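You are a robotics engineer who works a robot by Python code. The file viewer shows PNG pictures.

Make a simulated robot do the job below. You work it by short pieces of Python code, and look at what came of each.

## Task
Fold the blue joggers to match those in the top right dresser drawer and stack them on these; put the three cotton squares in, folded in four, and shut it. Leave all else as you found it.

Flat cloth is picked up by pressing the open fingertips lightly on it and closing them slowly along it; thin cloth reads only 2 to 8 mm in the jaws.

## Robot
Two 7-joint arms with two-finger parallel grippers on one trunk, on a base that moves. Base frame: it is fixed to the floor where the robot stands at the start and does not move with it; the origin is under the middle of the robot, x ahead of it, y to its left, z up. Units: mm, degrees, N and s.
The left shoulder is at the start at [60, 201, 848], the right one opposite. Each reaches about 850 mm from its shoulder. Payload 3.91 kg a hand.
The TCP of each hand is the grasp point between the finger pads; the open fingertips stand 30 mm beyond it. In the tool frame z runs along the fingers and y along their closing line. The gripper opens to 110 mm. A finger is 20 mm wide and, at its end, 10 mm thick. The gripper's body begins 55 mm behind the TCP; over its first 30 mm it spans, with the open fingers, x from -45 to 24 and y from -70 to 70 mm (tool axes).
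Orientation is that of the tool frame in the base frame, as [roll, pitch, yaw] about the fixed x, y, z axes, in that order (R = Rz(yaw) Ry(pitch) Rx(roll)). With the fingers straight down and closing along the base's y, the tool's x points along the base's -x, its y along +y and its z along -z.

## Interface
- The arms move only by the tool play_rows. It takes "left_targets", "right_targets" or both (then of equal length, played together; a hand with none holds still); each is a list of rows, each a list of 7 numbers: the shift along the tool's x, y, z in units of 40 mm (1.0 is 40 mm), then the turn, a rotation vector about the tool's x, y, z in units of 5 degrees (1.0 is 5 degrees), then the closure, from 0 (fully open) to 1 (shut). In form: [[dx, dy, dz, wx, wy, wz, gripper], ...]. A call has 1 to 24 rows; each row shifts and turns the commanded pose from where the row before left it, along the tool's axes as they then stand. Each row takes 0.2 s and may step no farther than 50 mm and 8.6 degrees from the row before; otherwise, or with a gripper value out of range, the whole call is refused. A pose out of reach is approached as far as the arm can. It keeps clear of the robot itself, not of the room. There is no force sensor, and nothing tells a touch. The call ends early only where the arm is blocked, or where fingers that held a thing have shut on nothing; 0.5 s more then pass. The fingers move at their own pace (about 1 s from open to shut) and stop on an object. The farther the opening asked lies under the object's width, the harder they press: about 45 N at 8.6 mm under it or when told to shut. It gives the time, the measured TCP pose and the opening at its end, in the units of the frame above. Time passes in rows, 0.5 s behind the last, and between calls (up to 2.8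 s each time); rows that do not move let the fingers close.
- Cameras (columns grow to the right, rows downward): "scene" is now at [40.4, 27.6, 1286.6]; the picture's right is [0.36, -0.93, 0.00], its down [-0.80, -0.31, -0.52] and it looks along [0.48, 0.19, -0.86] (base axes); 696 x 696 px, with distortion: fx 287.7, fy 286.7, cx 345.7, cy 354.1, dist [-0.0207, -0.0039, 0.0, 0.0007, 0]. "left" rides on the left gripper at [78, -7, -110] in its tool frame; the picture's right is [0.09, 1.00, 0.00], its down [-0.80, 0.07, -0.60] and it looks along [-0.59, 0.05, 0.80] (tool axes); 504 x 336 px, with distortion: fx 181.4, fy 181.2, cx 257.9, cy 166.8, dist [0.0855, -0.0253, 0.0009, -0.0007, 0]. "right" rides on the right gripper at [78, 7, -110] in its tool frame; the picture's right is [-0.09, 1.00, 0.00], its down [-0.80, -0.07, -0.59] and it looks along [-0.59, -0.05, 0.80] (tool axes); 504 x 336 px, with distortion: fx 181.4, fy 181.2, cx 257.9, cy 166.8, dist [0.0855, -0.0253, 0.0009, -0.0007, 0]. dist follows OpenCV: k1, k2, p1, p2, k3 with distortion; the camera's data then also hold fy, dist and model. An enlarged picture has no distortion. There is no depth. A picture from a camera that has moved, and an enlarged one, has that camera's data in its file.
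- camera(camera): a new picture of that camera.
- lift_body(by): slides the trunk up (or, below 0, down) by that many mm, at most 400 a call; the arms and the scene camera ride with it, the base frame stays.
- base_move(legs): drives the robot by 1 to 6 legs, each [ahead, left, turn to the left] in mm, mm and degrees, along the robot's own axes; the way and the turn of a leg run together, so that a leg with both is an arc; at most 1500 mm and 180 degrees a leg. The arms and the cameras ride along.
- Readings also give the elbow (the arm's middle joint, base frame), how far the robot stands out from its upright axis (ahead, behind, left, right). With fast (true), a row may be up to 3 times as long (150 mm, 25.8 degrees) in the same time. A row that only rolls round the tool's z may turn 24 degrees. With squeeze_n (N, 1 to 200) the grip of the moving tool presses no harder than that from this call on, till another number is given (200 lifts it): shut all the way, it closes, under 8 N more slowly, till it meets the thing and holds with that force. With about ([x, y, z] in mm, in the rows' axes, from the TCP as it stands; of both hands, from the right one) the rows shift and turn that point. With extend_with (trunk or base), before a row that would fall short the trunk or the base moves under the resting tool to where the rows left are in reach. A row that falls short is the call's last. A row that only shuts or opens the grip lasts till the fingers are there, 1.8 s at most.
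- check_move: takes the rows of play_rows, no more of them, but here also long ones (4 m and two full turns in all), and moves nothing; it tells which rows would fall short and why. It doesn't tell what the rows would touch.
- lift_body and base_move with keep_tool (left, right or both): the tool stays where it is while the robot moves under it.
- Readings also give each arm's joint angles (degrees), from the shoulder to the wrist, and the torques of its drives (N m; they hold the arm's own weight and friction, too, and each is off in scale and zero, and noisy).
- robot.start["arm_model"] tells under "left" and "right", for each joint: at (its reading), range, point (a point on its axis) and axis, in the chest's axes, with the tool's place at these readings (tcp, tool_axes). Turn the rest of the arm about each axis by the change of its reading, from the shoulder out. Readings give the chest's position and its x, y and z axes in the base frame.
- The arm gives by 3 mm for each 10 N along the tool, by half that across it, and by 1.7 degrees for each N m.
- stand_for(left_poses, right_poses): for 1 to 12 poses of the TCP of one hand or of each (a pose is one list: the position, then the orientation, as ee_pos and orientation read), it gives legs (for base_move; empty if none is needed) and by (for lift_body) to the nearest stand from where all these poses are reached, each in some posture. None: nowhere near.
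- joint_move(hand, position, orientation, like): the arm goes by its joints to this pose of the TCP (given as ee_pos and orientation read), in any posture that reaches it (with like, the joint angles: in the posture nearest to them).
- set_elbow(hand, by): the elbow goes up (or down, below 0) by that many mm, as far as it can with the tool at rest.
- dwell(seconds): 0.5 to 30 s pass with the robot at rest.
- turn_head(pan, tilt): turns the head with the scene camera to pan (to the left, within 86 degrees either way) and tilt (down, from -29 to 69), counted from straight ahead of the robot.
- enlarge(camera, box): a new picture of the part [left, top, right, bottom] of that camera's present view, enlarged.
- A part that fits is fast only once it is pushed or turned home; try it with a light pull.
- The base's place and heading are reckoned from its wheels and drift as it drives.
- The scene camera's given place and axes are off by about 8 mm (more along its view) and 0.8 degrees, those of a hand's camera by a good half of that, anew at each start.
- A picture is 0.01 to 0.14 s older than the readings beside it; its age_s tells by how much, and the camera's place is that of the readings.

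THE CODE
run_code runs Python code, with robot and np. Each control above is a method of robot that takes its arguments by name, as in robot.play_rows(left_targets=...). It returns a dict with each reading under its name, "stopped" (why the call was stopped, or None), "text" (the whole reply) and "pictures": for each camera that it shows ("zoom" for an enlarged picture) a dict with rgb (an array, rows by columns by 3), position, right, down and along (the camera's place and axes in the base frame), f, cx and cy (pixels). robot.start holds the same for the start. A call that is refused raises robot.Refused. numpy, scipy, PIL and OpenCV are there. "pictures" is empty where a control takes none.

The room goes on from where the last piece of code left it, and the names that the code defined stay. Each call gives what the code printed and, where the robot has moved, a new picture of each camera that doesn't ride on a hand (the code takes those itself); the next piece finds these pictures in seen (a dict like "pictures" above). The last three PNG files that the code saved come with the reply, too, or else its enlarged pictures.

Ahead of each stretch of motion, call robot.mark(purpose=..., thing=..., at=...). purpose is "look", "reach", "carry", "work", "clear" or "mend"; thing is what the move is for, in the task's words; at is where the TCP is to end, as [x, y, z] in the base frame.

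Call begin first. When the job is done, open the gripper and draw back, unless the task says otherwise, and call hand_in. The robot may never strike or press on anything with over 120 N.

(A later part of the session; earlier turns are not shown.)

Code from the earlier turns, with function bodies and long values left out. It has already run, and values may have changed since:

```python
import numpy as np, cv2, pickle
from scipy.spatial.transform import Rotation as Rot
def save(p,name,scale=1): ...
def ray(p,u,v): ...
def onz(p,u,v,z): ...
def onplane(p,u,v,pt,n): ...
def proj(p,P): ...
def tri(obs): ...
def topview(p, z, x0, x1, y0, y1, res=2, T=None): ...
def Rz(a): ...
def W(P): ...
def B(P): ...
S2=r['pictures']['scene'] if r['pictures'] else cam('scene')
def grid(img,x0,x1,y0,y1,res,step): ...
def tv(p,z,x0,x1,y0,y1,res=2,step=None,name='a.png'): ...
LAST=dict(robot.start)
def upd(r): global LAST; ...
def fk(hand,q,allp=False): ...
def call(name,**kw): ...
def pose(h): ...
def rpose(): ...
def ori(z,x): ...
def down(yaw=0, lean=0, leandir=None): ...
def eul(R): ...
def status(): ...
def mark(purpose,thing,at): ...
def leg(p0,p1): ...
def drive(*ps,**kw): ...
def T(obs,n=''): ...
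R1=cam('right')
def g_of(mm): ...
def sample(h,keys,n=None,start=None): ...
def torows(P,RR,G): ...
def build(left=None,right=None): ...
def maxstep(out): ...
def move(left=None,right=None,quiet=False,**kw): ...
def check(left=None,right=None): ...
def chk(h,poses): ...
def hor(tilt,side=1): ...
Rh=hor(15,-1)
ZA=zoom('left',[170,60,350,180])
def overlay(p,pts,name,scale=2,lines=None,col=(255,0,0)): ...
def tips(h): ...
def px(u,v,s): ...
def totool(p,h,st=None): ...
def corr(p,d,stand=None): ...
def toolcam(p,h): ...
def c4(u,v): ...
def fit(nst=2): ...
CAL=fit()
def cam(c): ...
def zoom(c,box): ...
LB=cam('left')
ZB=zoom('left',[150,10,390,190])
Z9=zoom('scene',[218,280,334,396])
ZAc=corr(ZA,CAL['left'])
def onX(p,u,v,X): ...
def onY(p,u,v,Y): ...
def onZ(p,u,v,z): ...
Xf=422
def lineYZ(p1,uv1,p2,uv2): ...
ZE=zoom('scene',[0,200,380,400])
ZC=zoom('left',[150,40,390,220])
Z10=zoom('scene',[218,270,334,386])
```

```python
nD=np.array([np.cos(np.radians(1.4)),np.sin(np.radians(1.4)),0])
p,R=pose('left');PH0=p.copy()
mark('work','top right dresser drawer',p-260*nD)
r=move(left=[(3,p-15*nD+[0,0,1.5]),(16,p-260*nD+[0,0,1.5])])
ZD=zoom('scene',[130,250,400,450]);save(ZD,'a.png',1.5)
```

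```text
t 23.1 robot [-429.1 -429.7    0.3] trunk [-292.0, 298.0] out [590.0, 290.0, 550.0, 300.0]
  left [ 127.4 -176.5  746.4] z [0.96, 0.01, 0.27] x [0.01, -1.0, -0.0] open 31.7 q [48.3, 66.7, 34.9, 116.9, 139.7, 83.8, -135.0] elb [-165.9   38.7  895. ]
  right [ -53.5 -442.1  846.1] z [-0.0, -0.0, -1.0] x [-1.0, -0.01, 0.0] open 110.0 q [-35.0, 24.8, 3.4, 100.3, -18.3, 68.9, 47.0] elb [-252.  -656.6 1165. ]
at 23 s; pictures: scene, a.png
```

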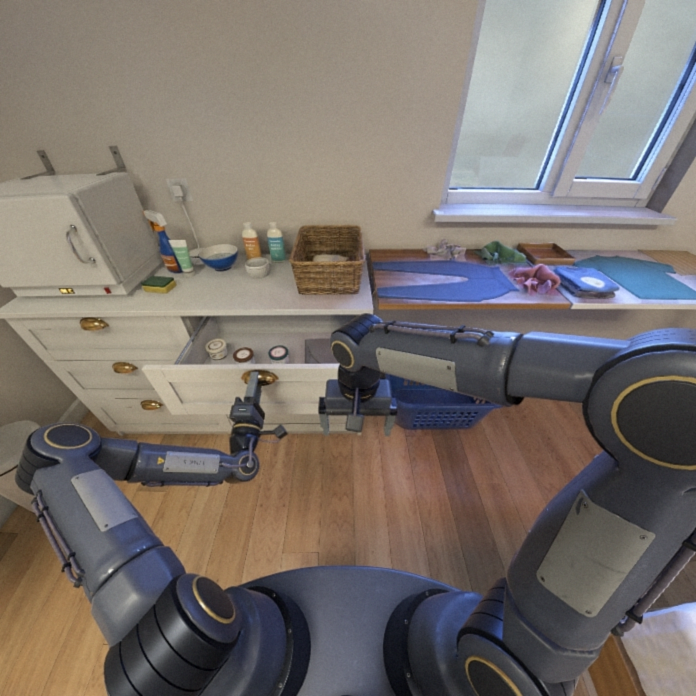

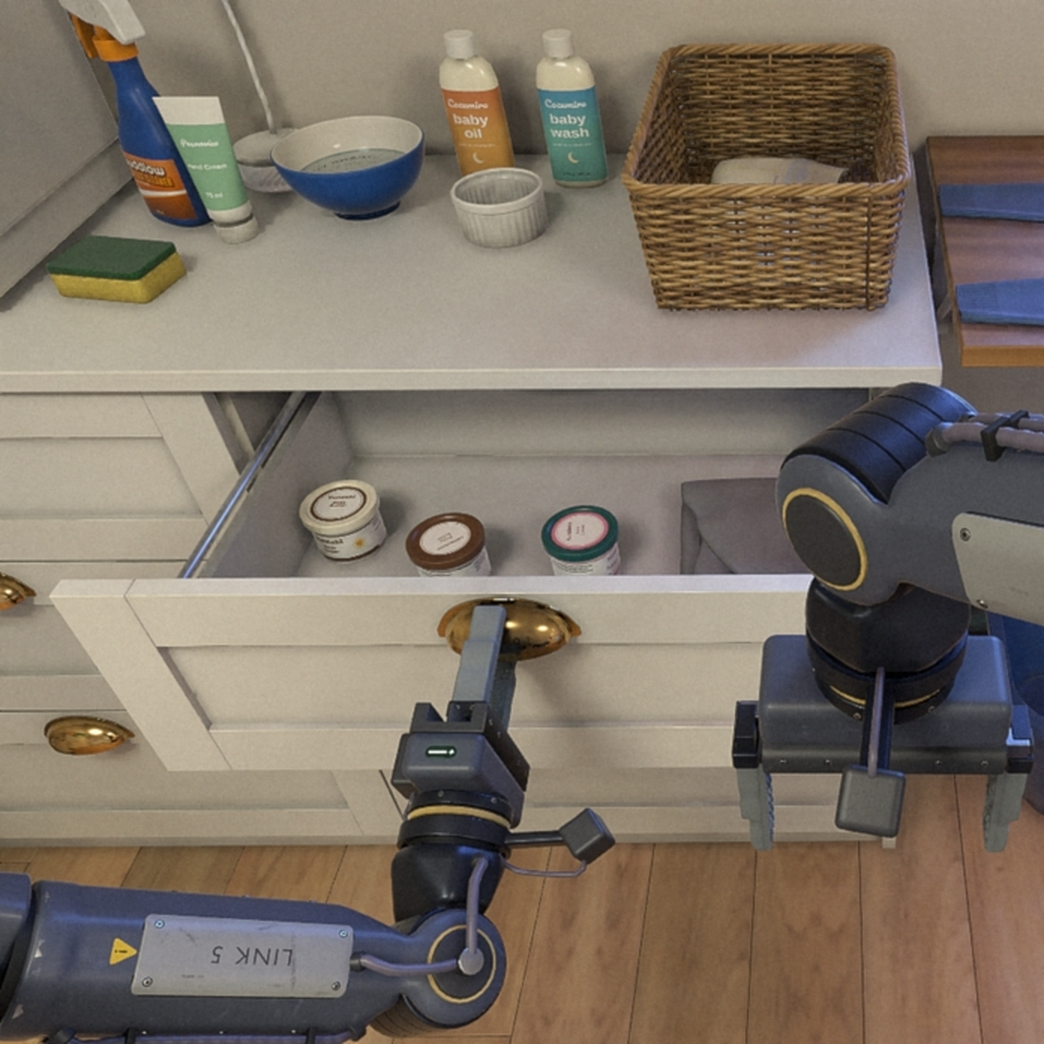

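```python
for z in (580,595,610):
    print(z,[onZ(ZD,*px(*uv,1.5),z) for uv in [(355,458),(550,456),(780,453),(348,560),(683,575)]])
print('front top',[onZ(ZD,*px(*uv,1.5),773) for uv in [(52,597),(60,580),(550,592),(550,577)]])
print('front bottom',onX(ZD,*px(550,768,1.5),165), onX(ZD,*px(168,769,1.5),157))
print('stack',[onZ(ZD,*px(*uv,1.5),640) for uv in [(683,483),(775,478)]])
chk('left',[(pose('left')[0]-100*nD,pose('left')[1])]);
```

```text
580 [array([564.7, 120.9, 580. ]), array([572.3, -92.4, 580. ]), array([ 582.5, -344.9,  580. ]), array([403.1,  71.6, 580. ]), array([ 388.4, -261.9,  580. ])]
595 [array([545.8, 109.8, 595. ]), array([553.3, -99.2, 595. ]), array([ 563.3, -346.6,  595. ]), array([387.5,  61.5, 595. ]), array([ 373.1, -265.2,  595. ])]
610 [array([527. ,  98.7, 610. ]), array([ 534.3, -105.9,  610. ]), array([ 544.1, -348.2,  610. ]), array([371.9,  51.5, 610. ]), array([ 357.8, -268.6,  610. ])]
front top [array([160.6, 137.9, 773. ]), array([177.6, 141.5, 773. ]), array([ 172.4, -212.8,  773. ]), array([ 187.5, -209.6,  773. ])]
front bottom [ 165.  -178.8  573.4] [157.  136.2 574.5]
stack [array([ 456.1, -259.2,  640. ]), array([ 465.6, -349. ,  640. ])]
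every row is in reach
at 23 s; pictures: scene
```

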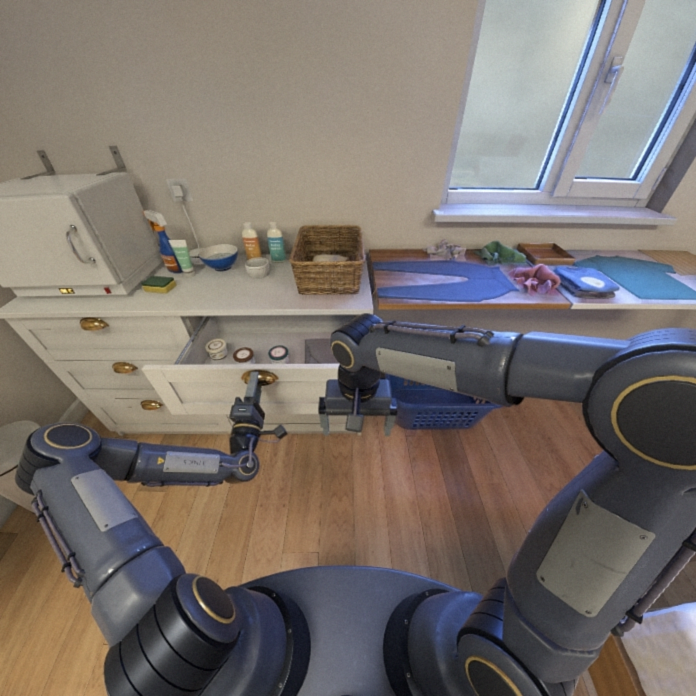

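```python
p,R=pose('left')
mark('work','top right dresser drawer',p-80*nD)
print(LAST['left_joint torques'])
r=move(left=[(8,p-45*nD)])
print(LAST['left_joint torques'])
p2,_=pose('left')
if not r['stopped'] and np.linalg.norm(p2-(p-45*nD))<2.5 and LAST['left_opening']>30:
    r=move(left=[(8,p2-35*nD)]);print(LAST['left_joint torques'])
ZD=zoom('scene',[110,260,400,460]);save(ZD,'a.png',1.5)
```

```text
[-3.72, -13.17, 3.87, 1.41, -0.47, 0.12, 0.28]
t 25.0 robot [-429.1 -429.7    0.3] trunk [-292.0, 298.0] out [550.0, 290.0, 560.0, 300.0]
  left [  83.  -177.5  746.3] z [0.96, 0.01, 0.27] x [0.01, -1.0, -0.0] open 31.7 q [51.0, 65.9, 32.5, 124.7, 136.5, 89.5, -137.2] elb [-178.1   47.6  896. ]
  right [ -53.5 -442.1  846.1] z [-0.0, -0.0, -1.0] x [-1.0, -0.01, 0.0] open 110.0 q [-35.0, 24.8, 3.4, 100.3, -18.3, 68.9, 47.0] elb [-252.  -656.6 1165. ]
[-3.44, -13.29, 4.35, 1.87, -1.12, 0.98, 0.23]
t 26.9 robot [-429.  -429.6    0.3] trunk [-292.0, 298.0] out [510.0, 290.0, 560.0, 300.0]
  left [  47.6 -178.3  746.3] z [0.96, 0.01, 0.27] x [0.01, -1.0, -0.0] open 31.7 q [53.6, 66.1, 30.4, 130.4, 132.8, 93.6, -139.7] elb [-189.4   55.8  892. ]
  right [ -53.4 -442.   846. ] z [-0.0, -0.0, -1.0] x [-1.0, -0.01, 0.0] open 110.0 q [-35.0, 24.8, 3.4, 100.2, -18.3, 68.9, 47.0] elb [-252.  -656.6 1165. ]
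[-3.01, -13.12, 3.84, 2.64, -1.47, 0.55, 0.43]
at 27 s; pictures: scene, a.png
```

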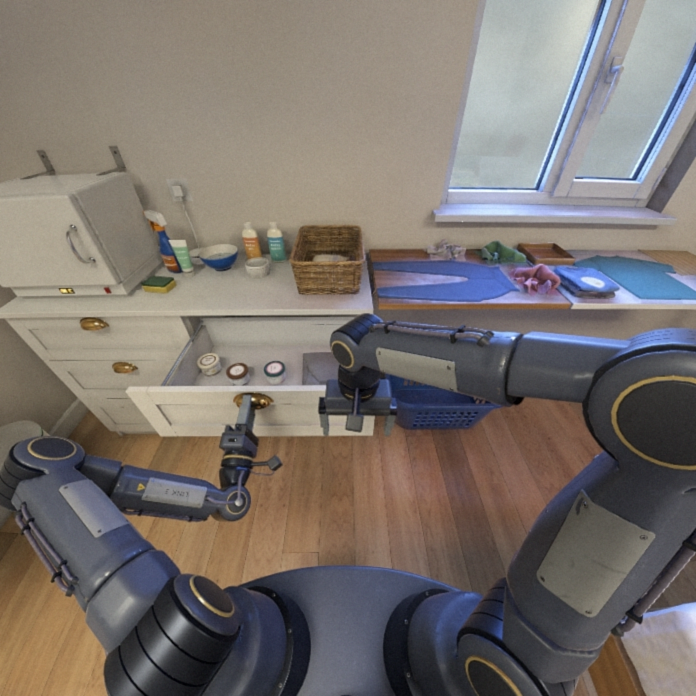

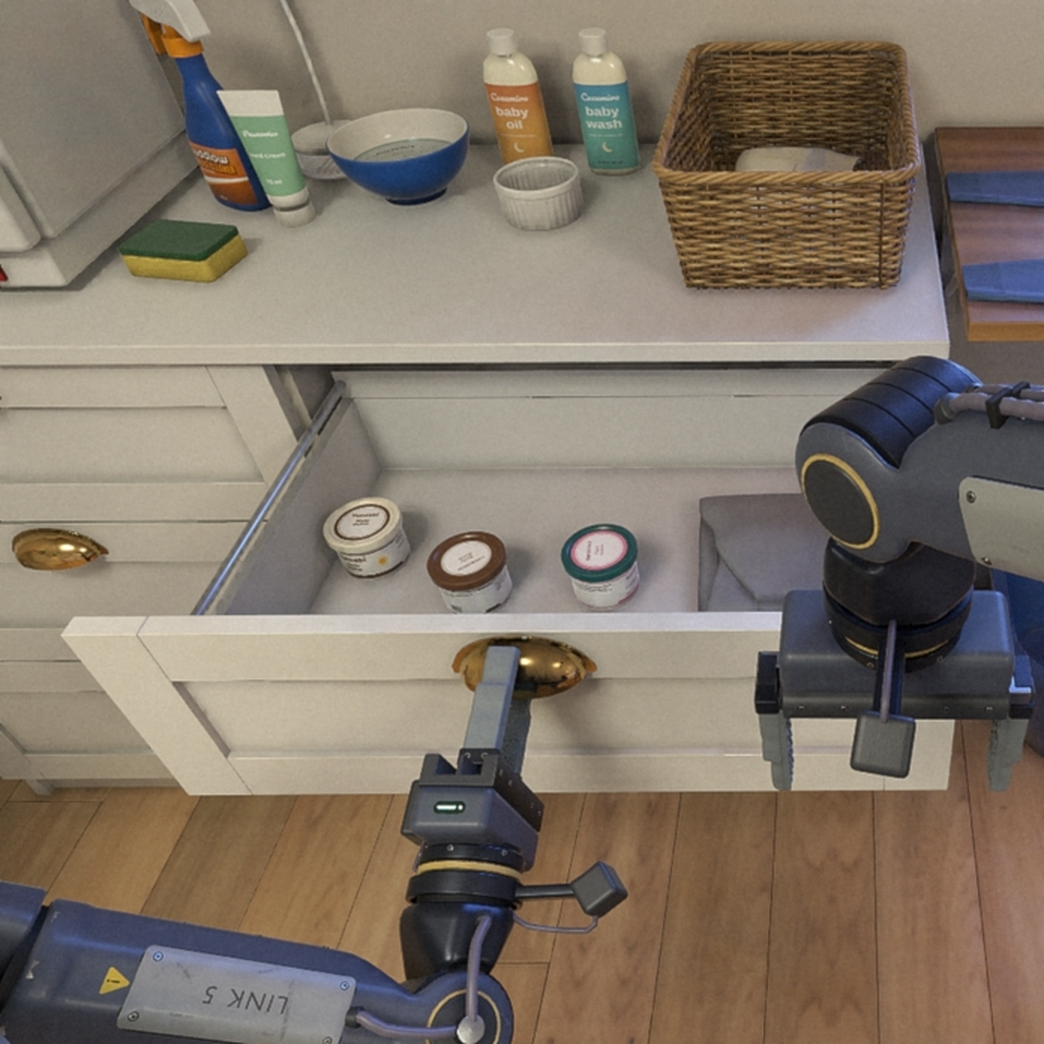

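```python
p,R=pose('left');PH1=p.copy()
mark('clear','top right dresser drawer pull',[-30,-200,850])
Rmid=Rot.from_matrix(R)*Rot.from_rotvec(0.45*Rot.from_matrix(R.T@down(0)).as_rotvec())
r=move(left=[(2,p,R,46)],quiet=True)
kl=[(3,p-40*R[:,2],R,46),(13,[-25,-190,800],Rmid.as_matrix(),46),(24,[-30,-200,850],down(0),46)]
kr=[(24,[-70,-680,850],down(0),46)]
check(kl,kr)
r=move(kl,kr)
mark('reach','blue joggers',[-30,-200,1100])
r=call('lift_body',by=250)
status()
L2=cam('left');R2=cam('right');save(L2,'a.png',2);save(R2,'b.png',2)
```

```text
{'left': (np.float64(16.1), np.float64(8.0)), 'right': (np.float64(13.1), np.float64(0.0))}
every row is in reach
t 33.8 robot [-429.  -429.6    0.3] trunk [-292.0, 298.0] out [450.0, 290.0, 440.0, 380.0]
  left [ -29.3 -201.   849.3] z [-0.0, 0.0, -1.0] x [-1.0, -0.0, 0.0] open 45.8 q [35.2, 15.5, 51.8, 104.4, -32.7, 75.0, 27.1] elb [-297.4  -65.1 1137. ]
  right [ -69.8 -680.8  849.7] z [-0.0, 0.0, -1.0] x [-1.0, -0.0, 0.0] open 46.0 q [-12.9, 1.9, -9.4, 111.7, -21.0, 68.9, 11.7] elb [-356.  -741.7 1167. ]
t 37.5 robot [-429.  -429.6    0.3] trunk [-542.0, 48.0] out [450.0, 290.0, 440.0, 380.0]
  left [ -29.5 -200.4 1098.5] z [-0.0, 0.0, -1.0] x [-1.0, -0.0, 0.0] open 45.8 q [35.2, 15.3, 51.6, 104.5, -32.6, 74.9, 26.9] elb [-298.8  -65.2 1387. ]
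  right [ -69.3 -680.7 1099.2] z [-0.0, 0.0, -1.0] x [-1.0, -0.0, 0.0] open 46.0 q [-14.4, 2.0, -10.9, 111.7, -20.9, 69.0, 11.7] elb [-356.  -741.7 1416. ]
at 37 s; pictures: scene, a.png, b.png
```

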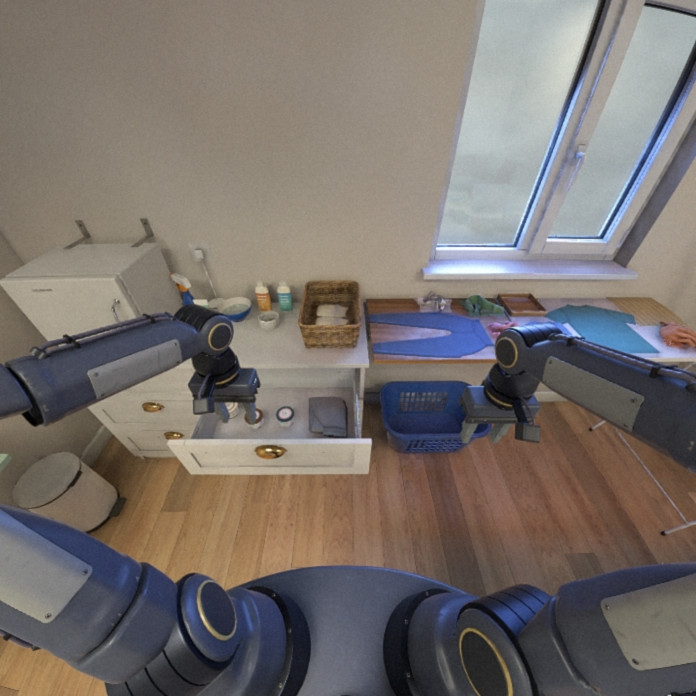

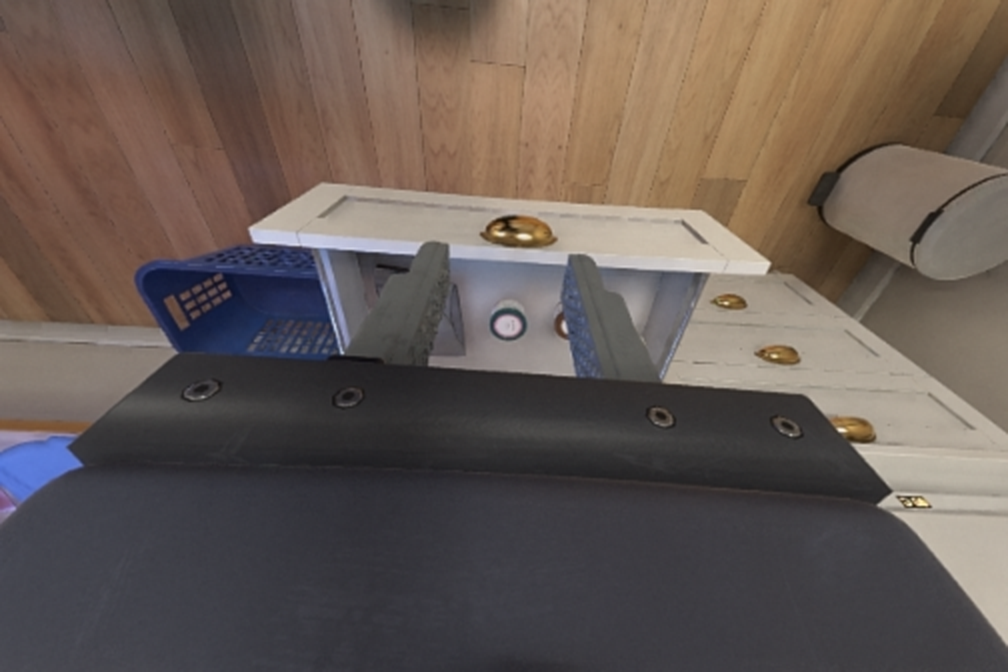

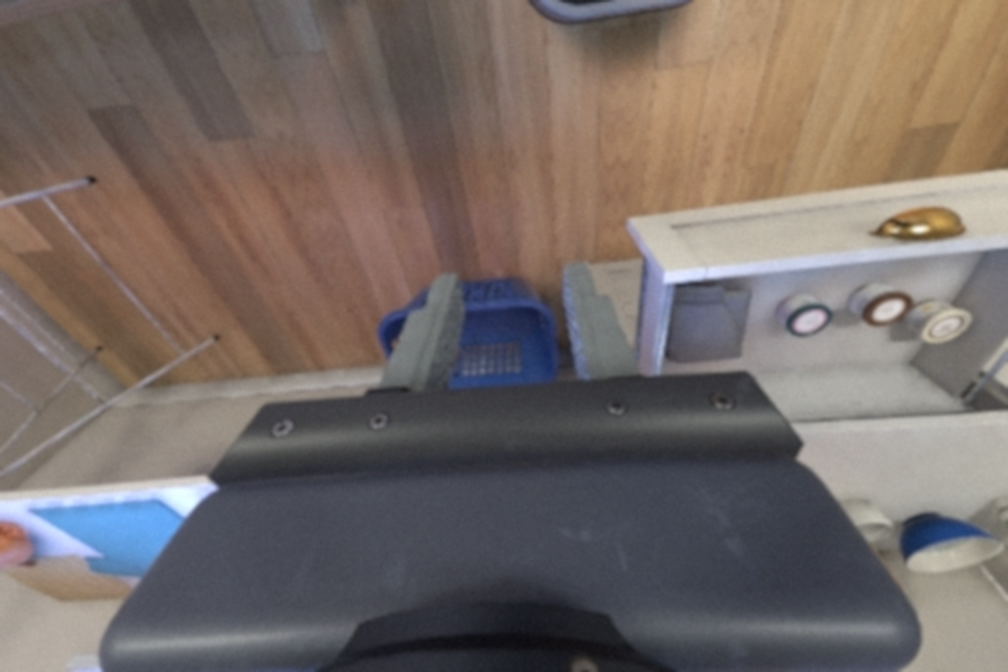

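```python
S5=cam('scene')
ZG=zoom('scene',[272,362,388,478]);save(ZG,'a.png',1.5)
ZGr=zoom('right',[310,125,400,195]);save(ZGr,'b.png',2)
ZGl=zoom('left',[165,115,255,195]);save(ZGl,'c.png',2)
```

```text
at 37 s; pictures: a.png, b.png, c.png
```

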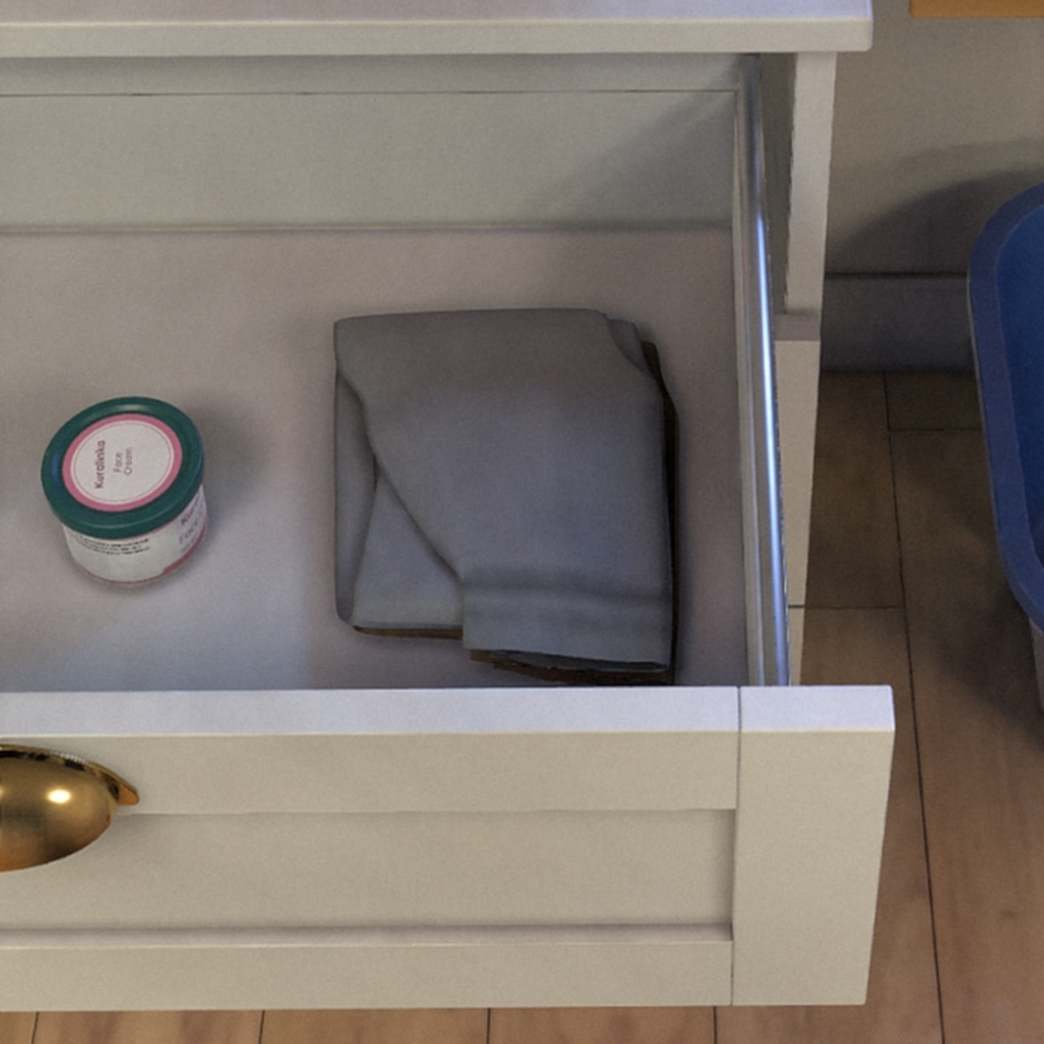

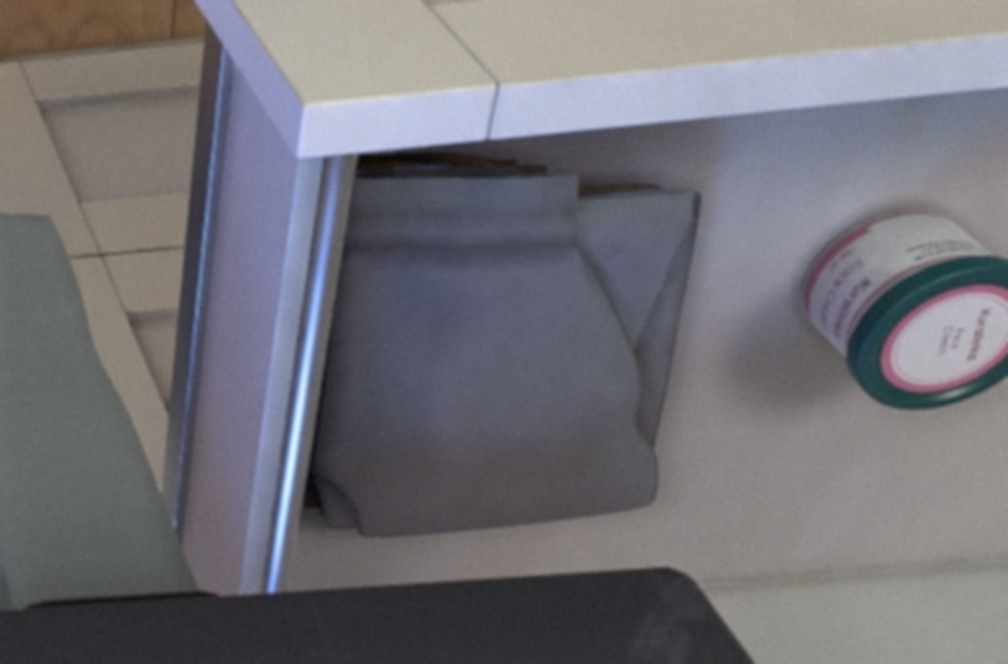

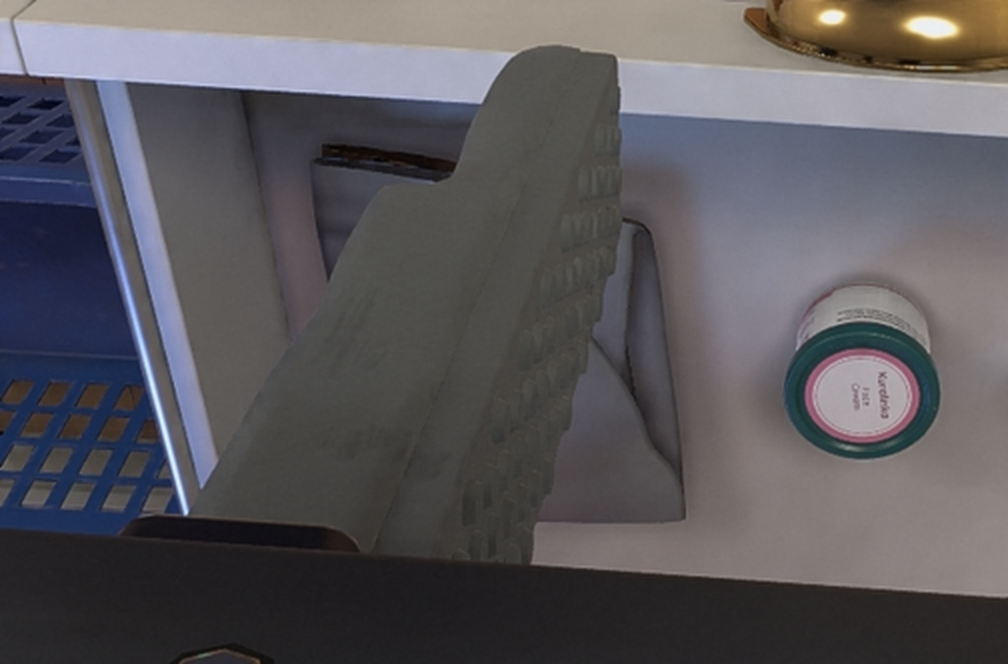

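```python
def g(u,v): return (ZG,*px(u,v,1.5))
def gr(u,v): return (ZGr,*px(u,v,2))
def gl(u,v): return (ZGl,*px(u,v,2))
T([g(336,321),gr(654,503),gl(685,519)],'rear left')
T([g(464,650),gr(578,176)],'waist left')
T([g(670,667),gl(314,163)],'waist right')
T([g(606,313),gr(365,535)],'rear right')
T([g(354,625),gr(696,191),gl(640,222)],'front left')
T([g(123,462),gr(958,350),gl(863,394)],'jar lid')
T([g(893,730),gr(302,106)],'front TR')
T([g(865,1003),(L2,*px(322,183,2)),(R2,*px(630,218,2))],'front BR')
ZT=zoom('scene',[360,250,560,400]);save(ZT,'b.png',1.5)
tv(ZG,625,150,480,-480,-150,0.4,50,'a.png');
tv(ZT,822,400,950,-1250,-480,0.8,50,'c.png');
```

```text
rear left [ 392.5 -257.6  623.1] [1.4 0.2 1.3]
waist left [ 218.7 -331.1  623.9] [0.3 0.3]
waist right [ 214.6 -417.6  618.9] [1. 1.]
rear right [ 397.3 -384.1  627.1] [0.8 0.8]
front left [ 231.4 -281.7  619.1] [2.  1.  2.7]
jar lid [ 294.  -177.9  648.3] [0.3 3.5 3.5]
front TR [  98.6 -497.4  768.7] [1.6 1.6]
front BR [  94.5 -496.5  570.2] [2.  0.9 1.4]
at 37 s; pictures: b.png, a.png, c.png
```

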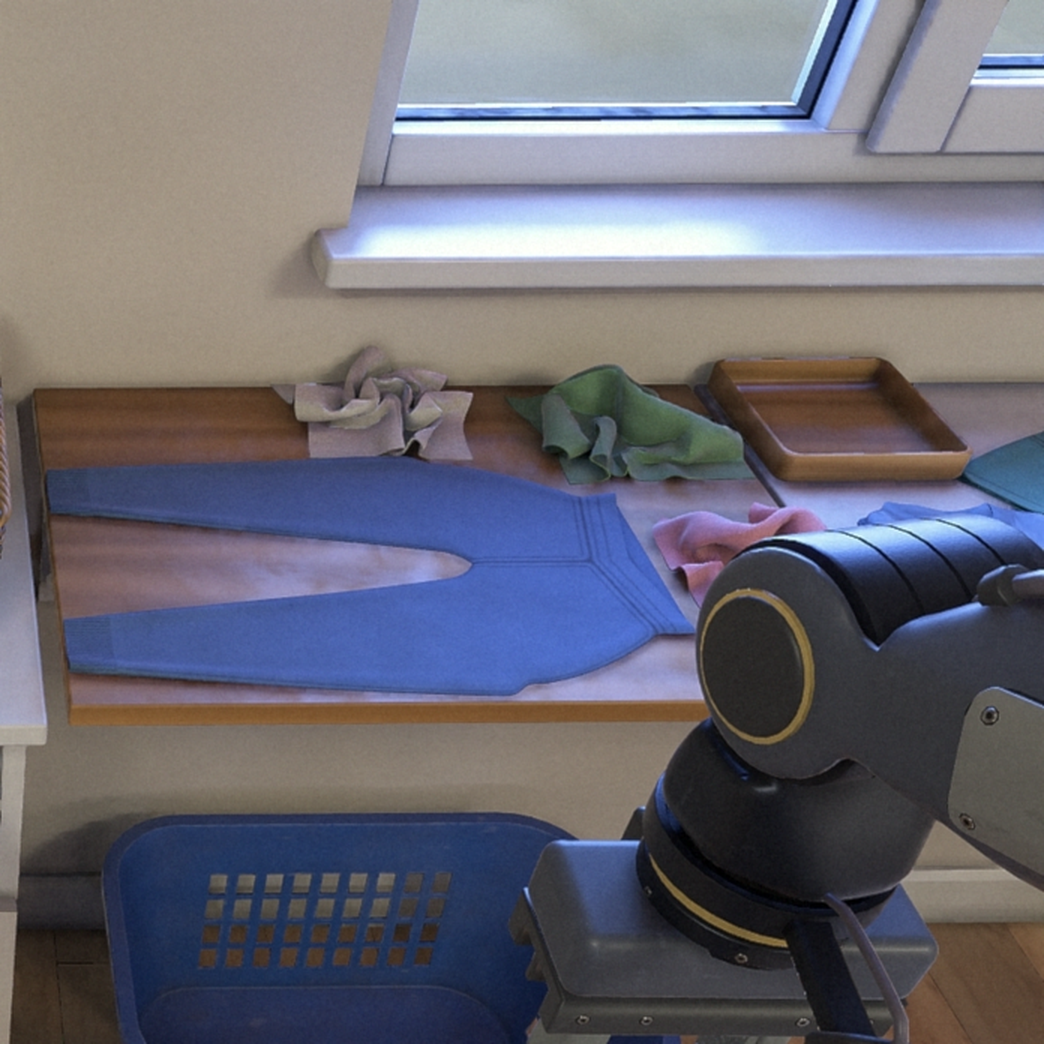

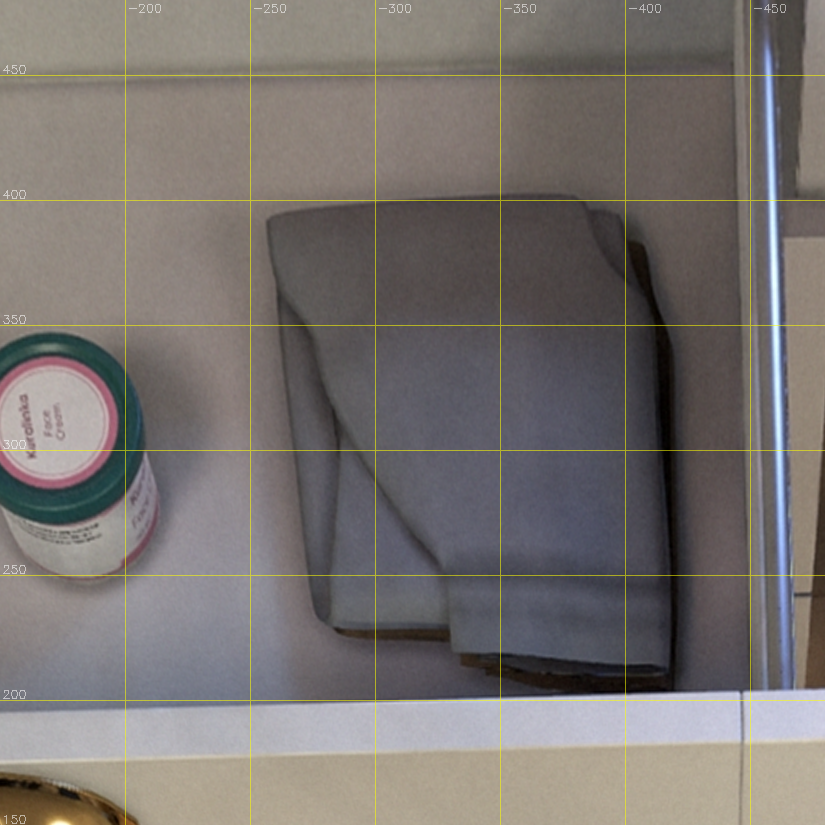

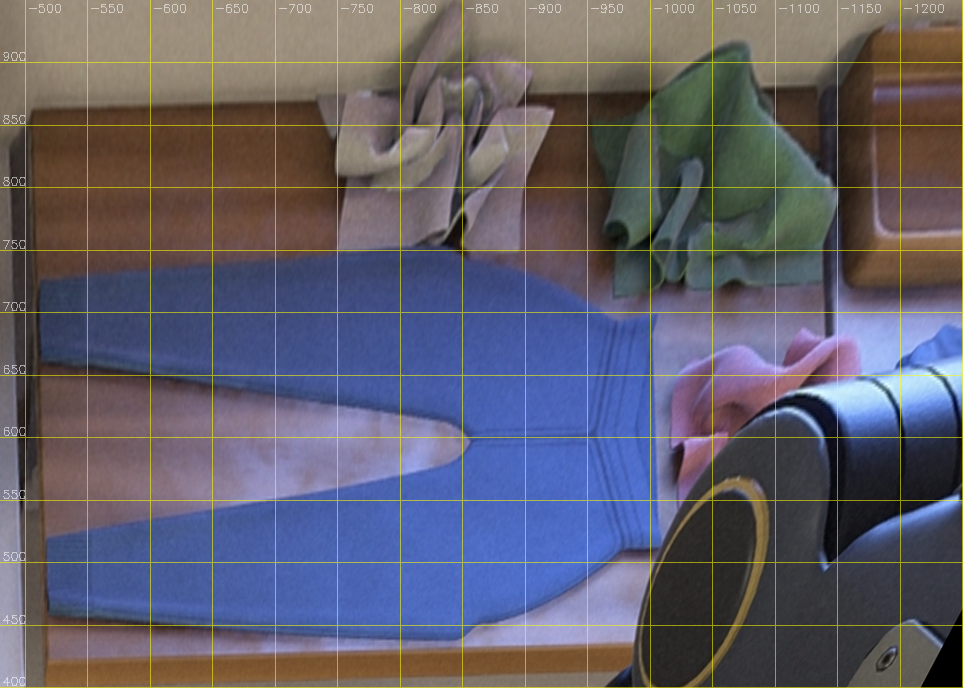

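```python
Zb=zoom('right',[220,0,400,60]);save(Zb,'a.png',2)
Zb2=zoom('left',[150,0,330,60]);save(Zb2,'b.png',2)
R1c=corr(R1,CAL['right'])
for z in(100,200,300):
    print(z,'R2',[onZ(R2,*px(u,v,2),z)[:2]-[-429,-430] for u,v in[(530,0),(545,16),(570,23),(630,15),(690,0)]])
    print(z,'R1',[onZ(R1c,*px(u,v,2),z)[:2]-[-429,-430] for u,v in[(400,0),(420,13),(445,20),(520,12),(590,0)]])
    print(z,'L2',[onZ(L2,*px(u,v,2),z)[:2]-[-429,-430] for u,v in[(415,2),(470,5)]])
S2c=corr(S2,CAL['scene'],[-1.16,4.44,0.88])
print('bed leg',onZ(S2c,280,371,0),'far leg',onZ(S2c,203,262,0))
for z in (450,500,550): print('mattress corner',z,onZ(S2c,258,283,z))
print('basket',[onZ(S5,u,v,0) for u,v in[(400,453),(460,450)]],[onZ(S5,u,v,250) for u,v in[(395,438),(480,434)]])
print('rack feet',onZ(S5,591,429,0),onZ(S5,663,534,0))
save(S2,'c.png',1.5)
```

```text
100 R2 [array([ 195.6, -207.4]), array([ 224.3, -175.7]), array([ 241.6, -119.9]), array([243. ,  13.3]), array([233.6, 140.6])]
100 R1 [array([ 208.3, -201.1]), array([ 226.8, -171.6]), array([ 239. , -130.4]), array([240.7,   1. ]), array([237.9, 120.6])]
100 L2 [array([263.2,   3.8]), array([254.8, 122.7])]
200 R2 [array([ 202.9, -210.4]), array([ 229.1, -181.5]), array([ 244.9, -130.7]), array([246.1,  -9.5]), array([237.6, 106.3])]
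200 R1 [array([ 218.3, -177.9]), array([ 234.6, -151.8]), array([ 245.4, -115.4]), array([246.9,   0.7]), array([244.5, 106.4])]
200 L2 [array([269.6,  23.8]), array([261.9, 131.9])]
300 R2 [array([ 210.3, -213.3]), array([ 233.9, -187.3]), array([ 248.1, -141.6]), array([249.3, -32.2]), array([241.5,  72.1])]
300 R1 [array([ 228.3, -154.6]), array([ 242.4, -132. ]), array([ 251.8, -100.4]), array([253.1,   0.4]), array([251. ,  92.2])]
300 L2 [array([276. ,  43.9]), array([269.1, 141.2])]
bed leg [ -298.9 -1056.      0. ] far leg [ -261.2 -2430.9     0. ]
mattress corner 450 [ -366.6 -1263.9   450. ]
mattress corner 500 [ -349.2 -1193.    500. ]
mattress corner 550 [ -331.8 -1122.2   550. ]
basket [array([ 491.1, -728.6,    0. ]), array([  516. , -1088.7,     0. ])] [array([ 438., -665.,  250.]), array([  468.6, -1114. ,   250. ])]
rack feet [  670.5 -1971.7     0. ] [   60.3 -1982.7     0. ]
at 37 s; pictures: a.png, b.png, c.png
```

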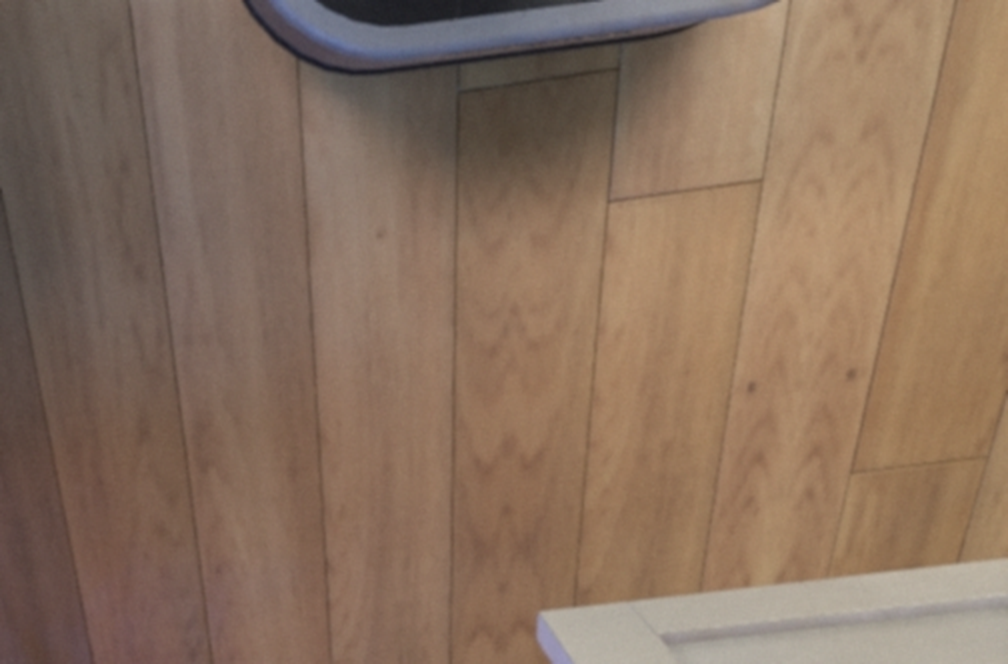

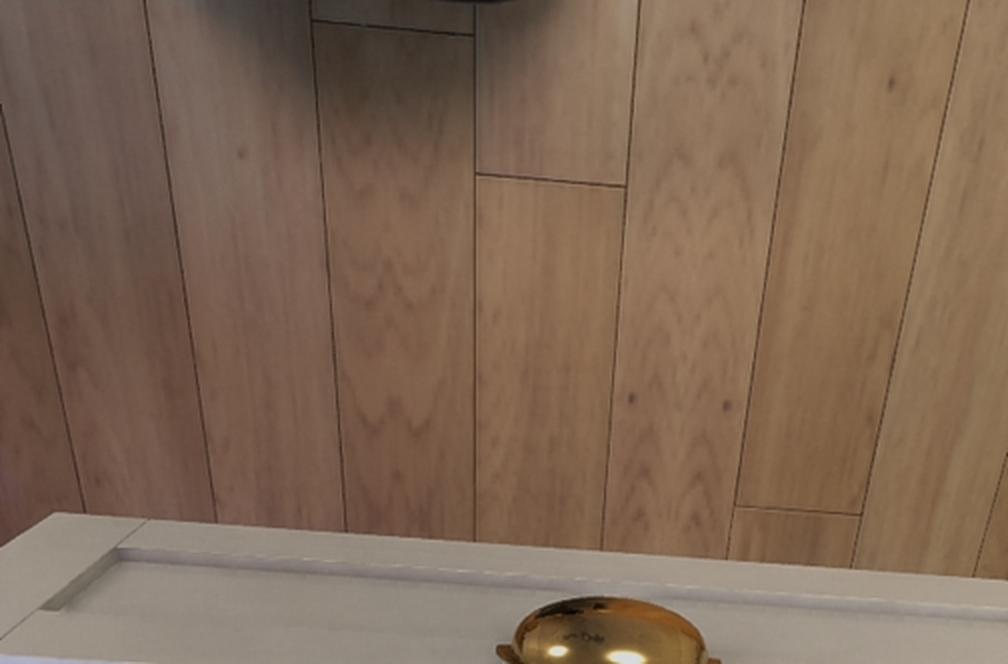

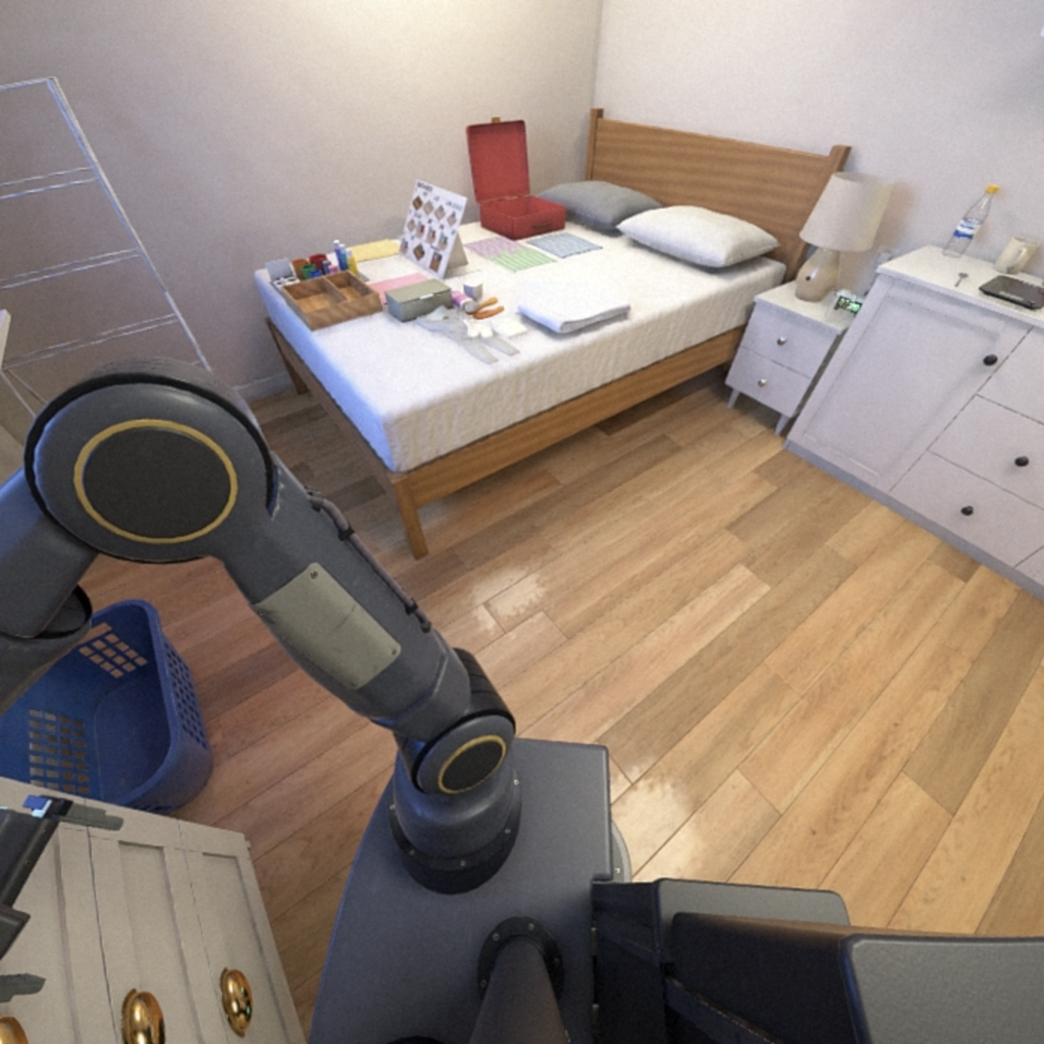

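```python
mark('reach','blue joggers',[525,-545,1098])
r=drive((-170,-770,0.9),(125,-785,1.4))
status()
r=call('turn_head',pan=0,tilt=56)
S6=cam('scene')
L3=cam('left');R3=cam('right');save(L3,'a.png',2);save(R3,'b.png',2)
```

```text
legs [[255.5, -343.1, 0.6], [294.6, -20.9, 0.5]]
t 41.8 robot [ 125.1 -780.     1.7] trunk [-542.0, 48.0] out [450.0, 290.0, 440.0, 380.0]
  left [ 519.1 -542.9 1099.9] z [-0.0, 0.0, -1.0] x [-1.0, -0.02, 0.0] open 45.8 q [35.3, 15.0, 51.7, 104.6, -32.4, 74.9, 26.9] elb [ 247.1 -414.9 1388. ]
  right [  490.1 -1023.6  1100.5] z [0.0, 0.0, -1.0] x [-1.0, -0.03, -0.0] open 46.0 q [-14.5, 1.6, -10.8, 111.8, -21.0, 69.1, 11.7] elb [  205.5 -1091.4  1416. ]
at 43 s; pictures: scene, a.png, b.png
```

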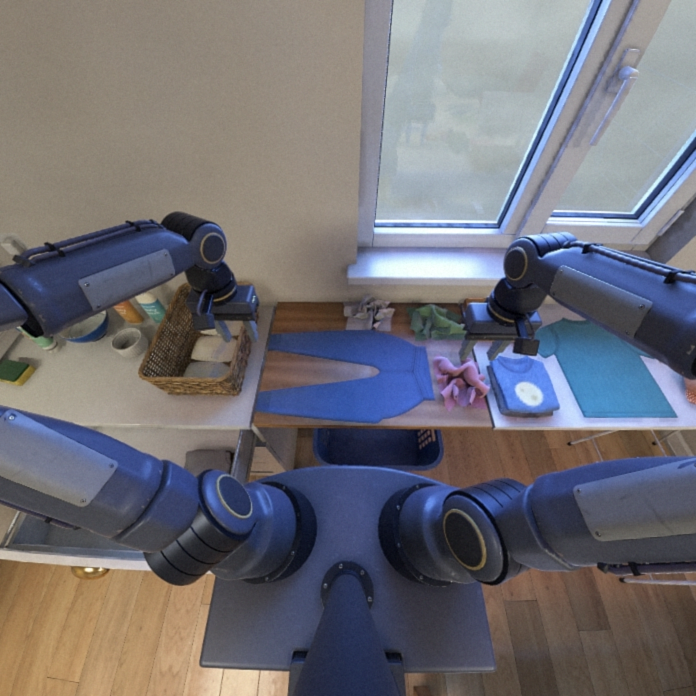

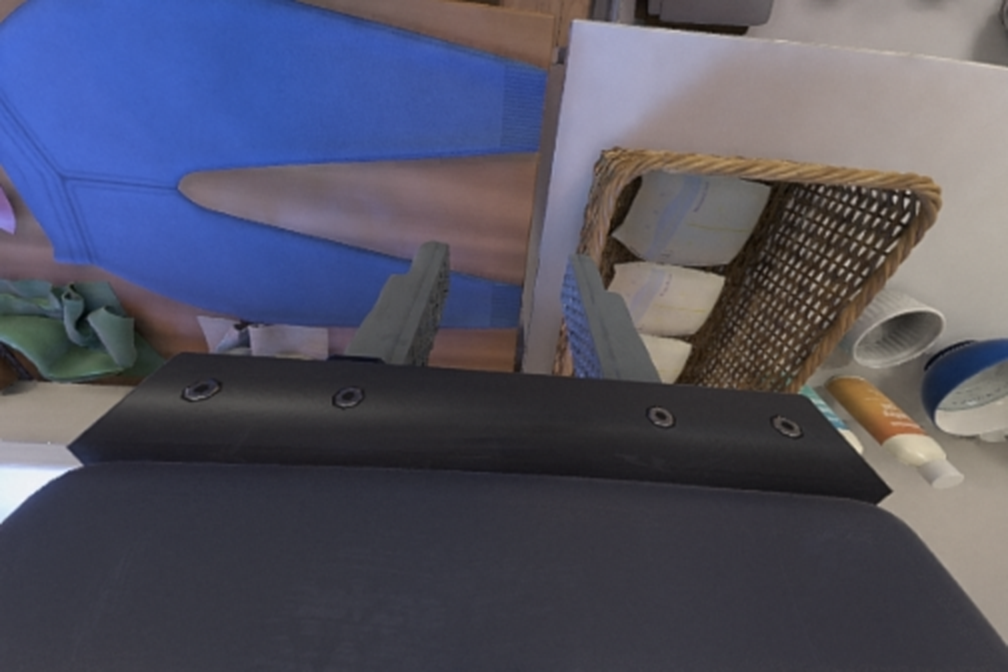

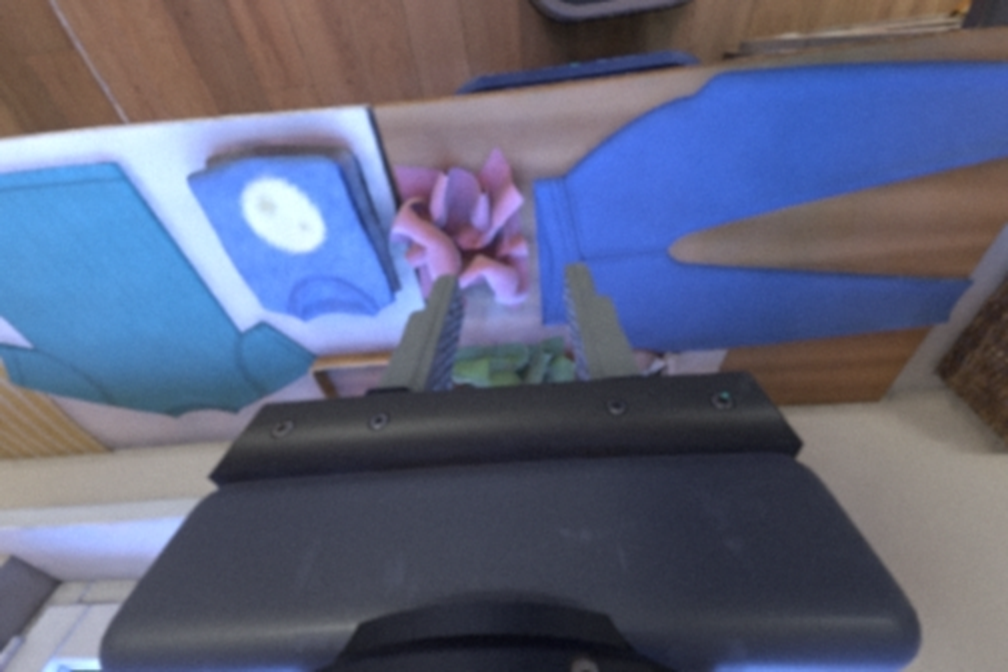

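```python
ZT1=zoom('scene',[240,270,420,450]);save(ZT1,'a.png',1.5)
ZT2=zoom('scene',[335,270,515,450]);save(ZT2,'b.png',1.5)
ZR3=zoom('right',[170,20,400,190]);save(ZR3,'c.png',2)
```

```text
at 43 s; pictures: a.png, b.png, c.png
```

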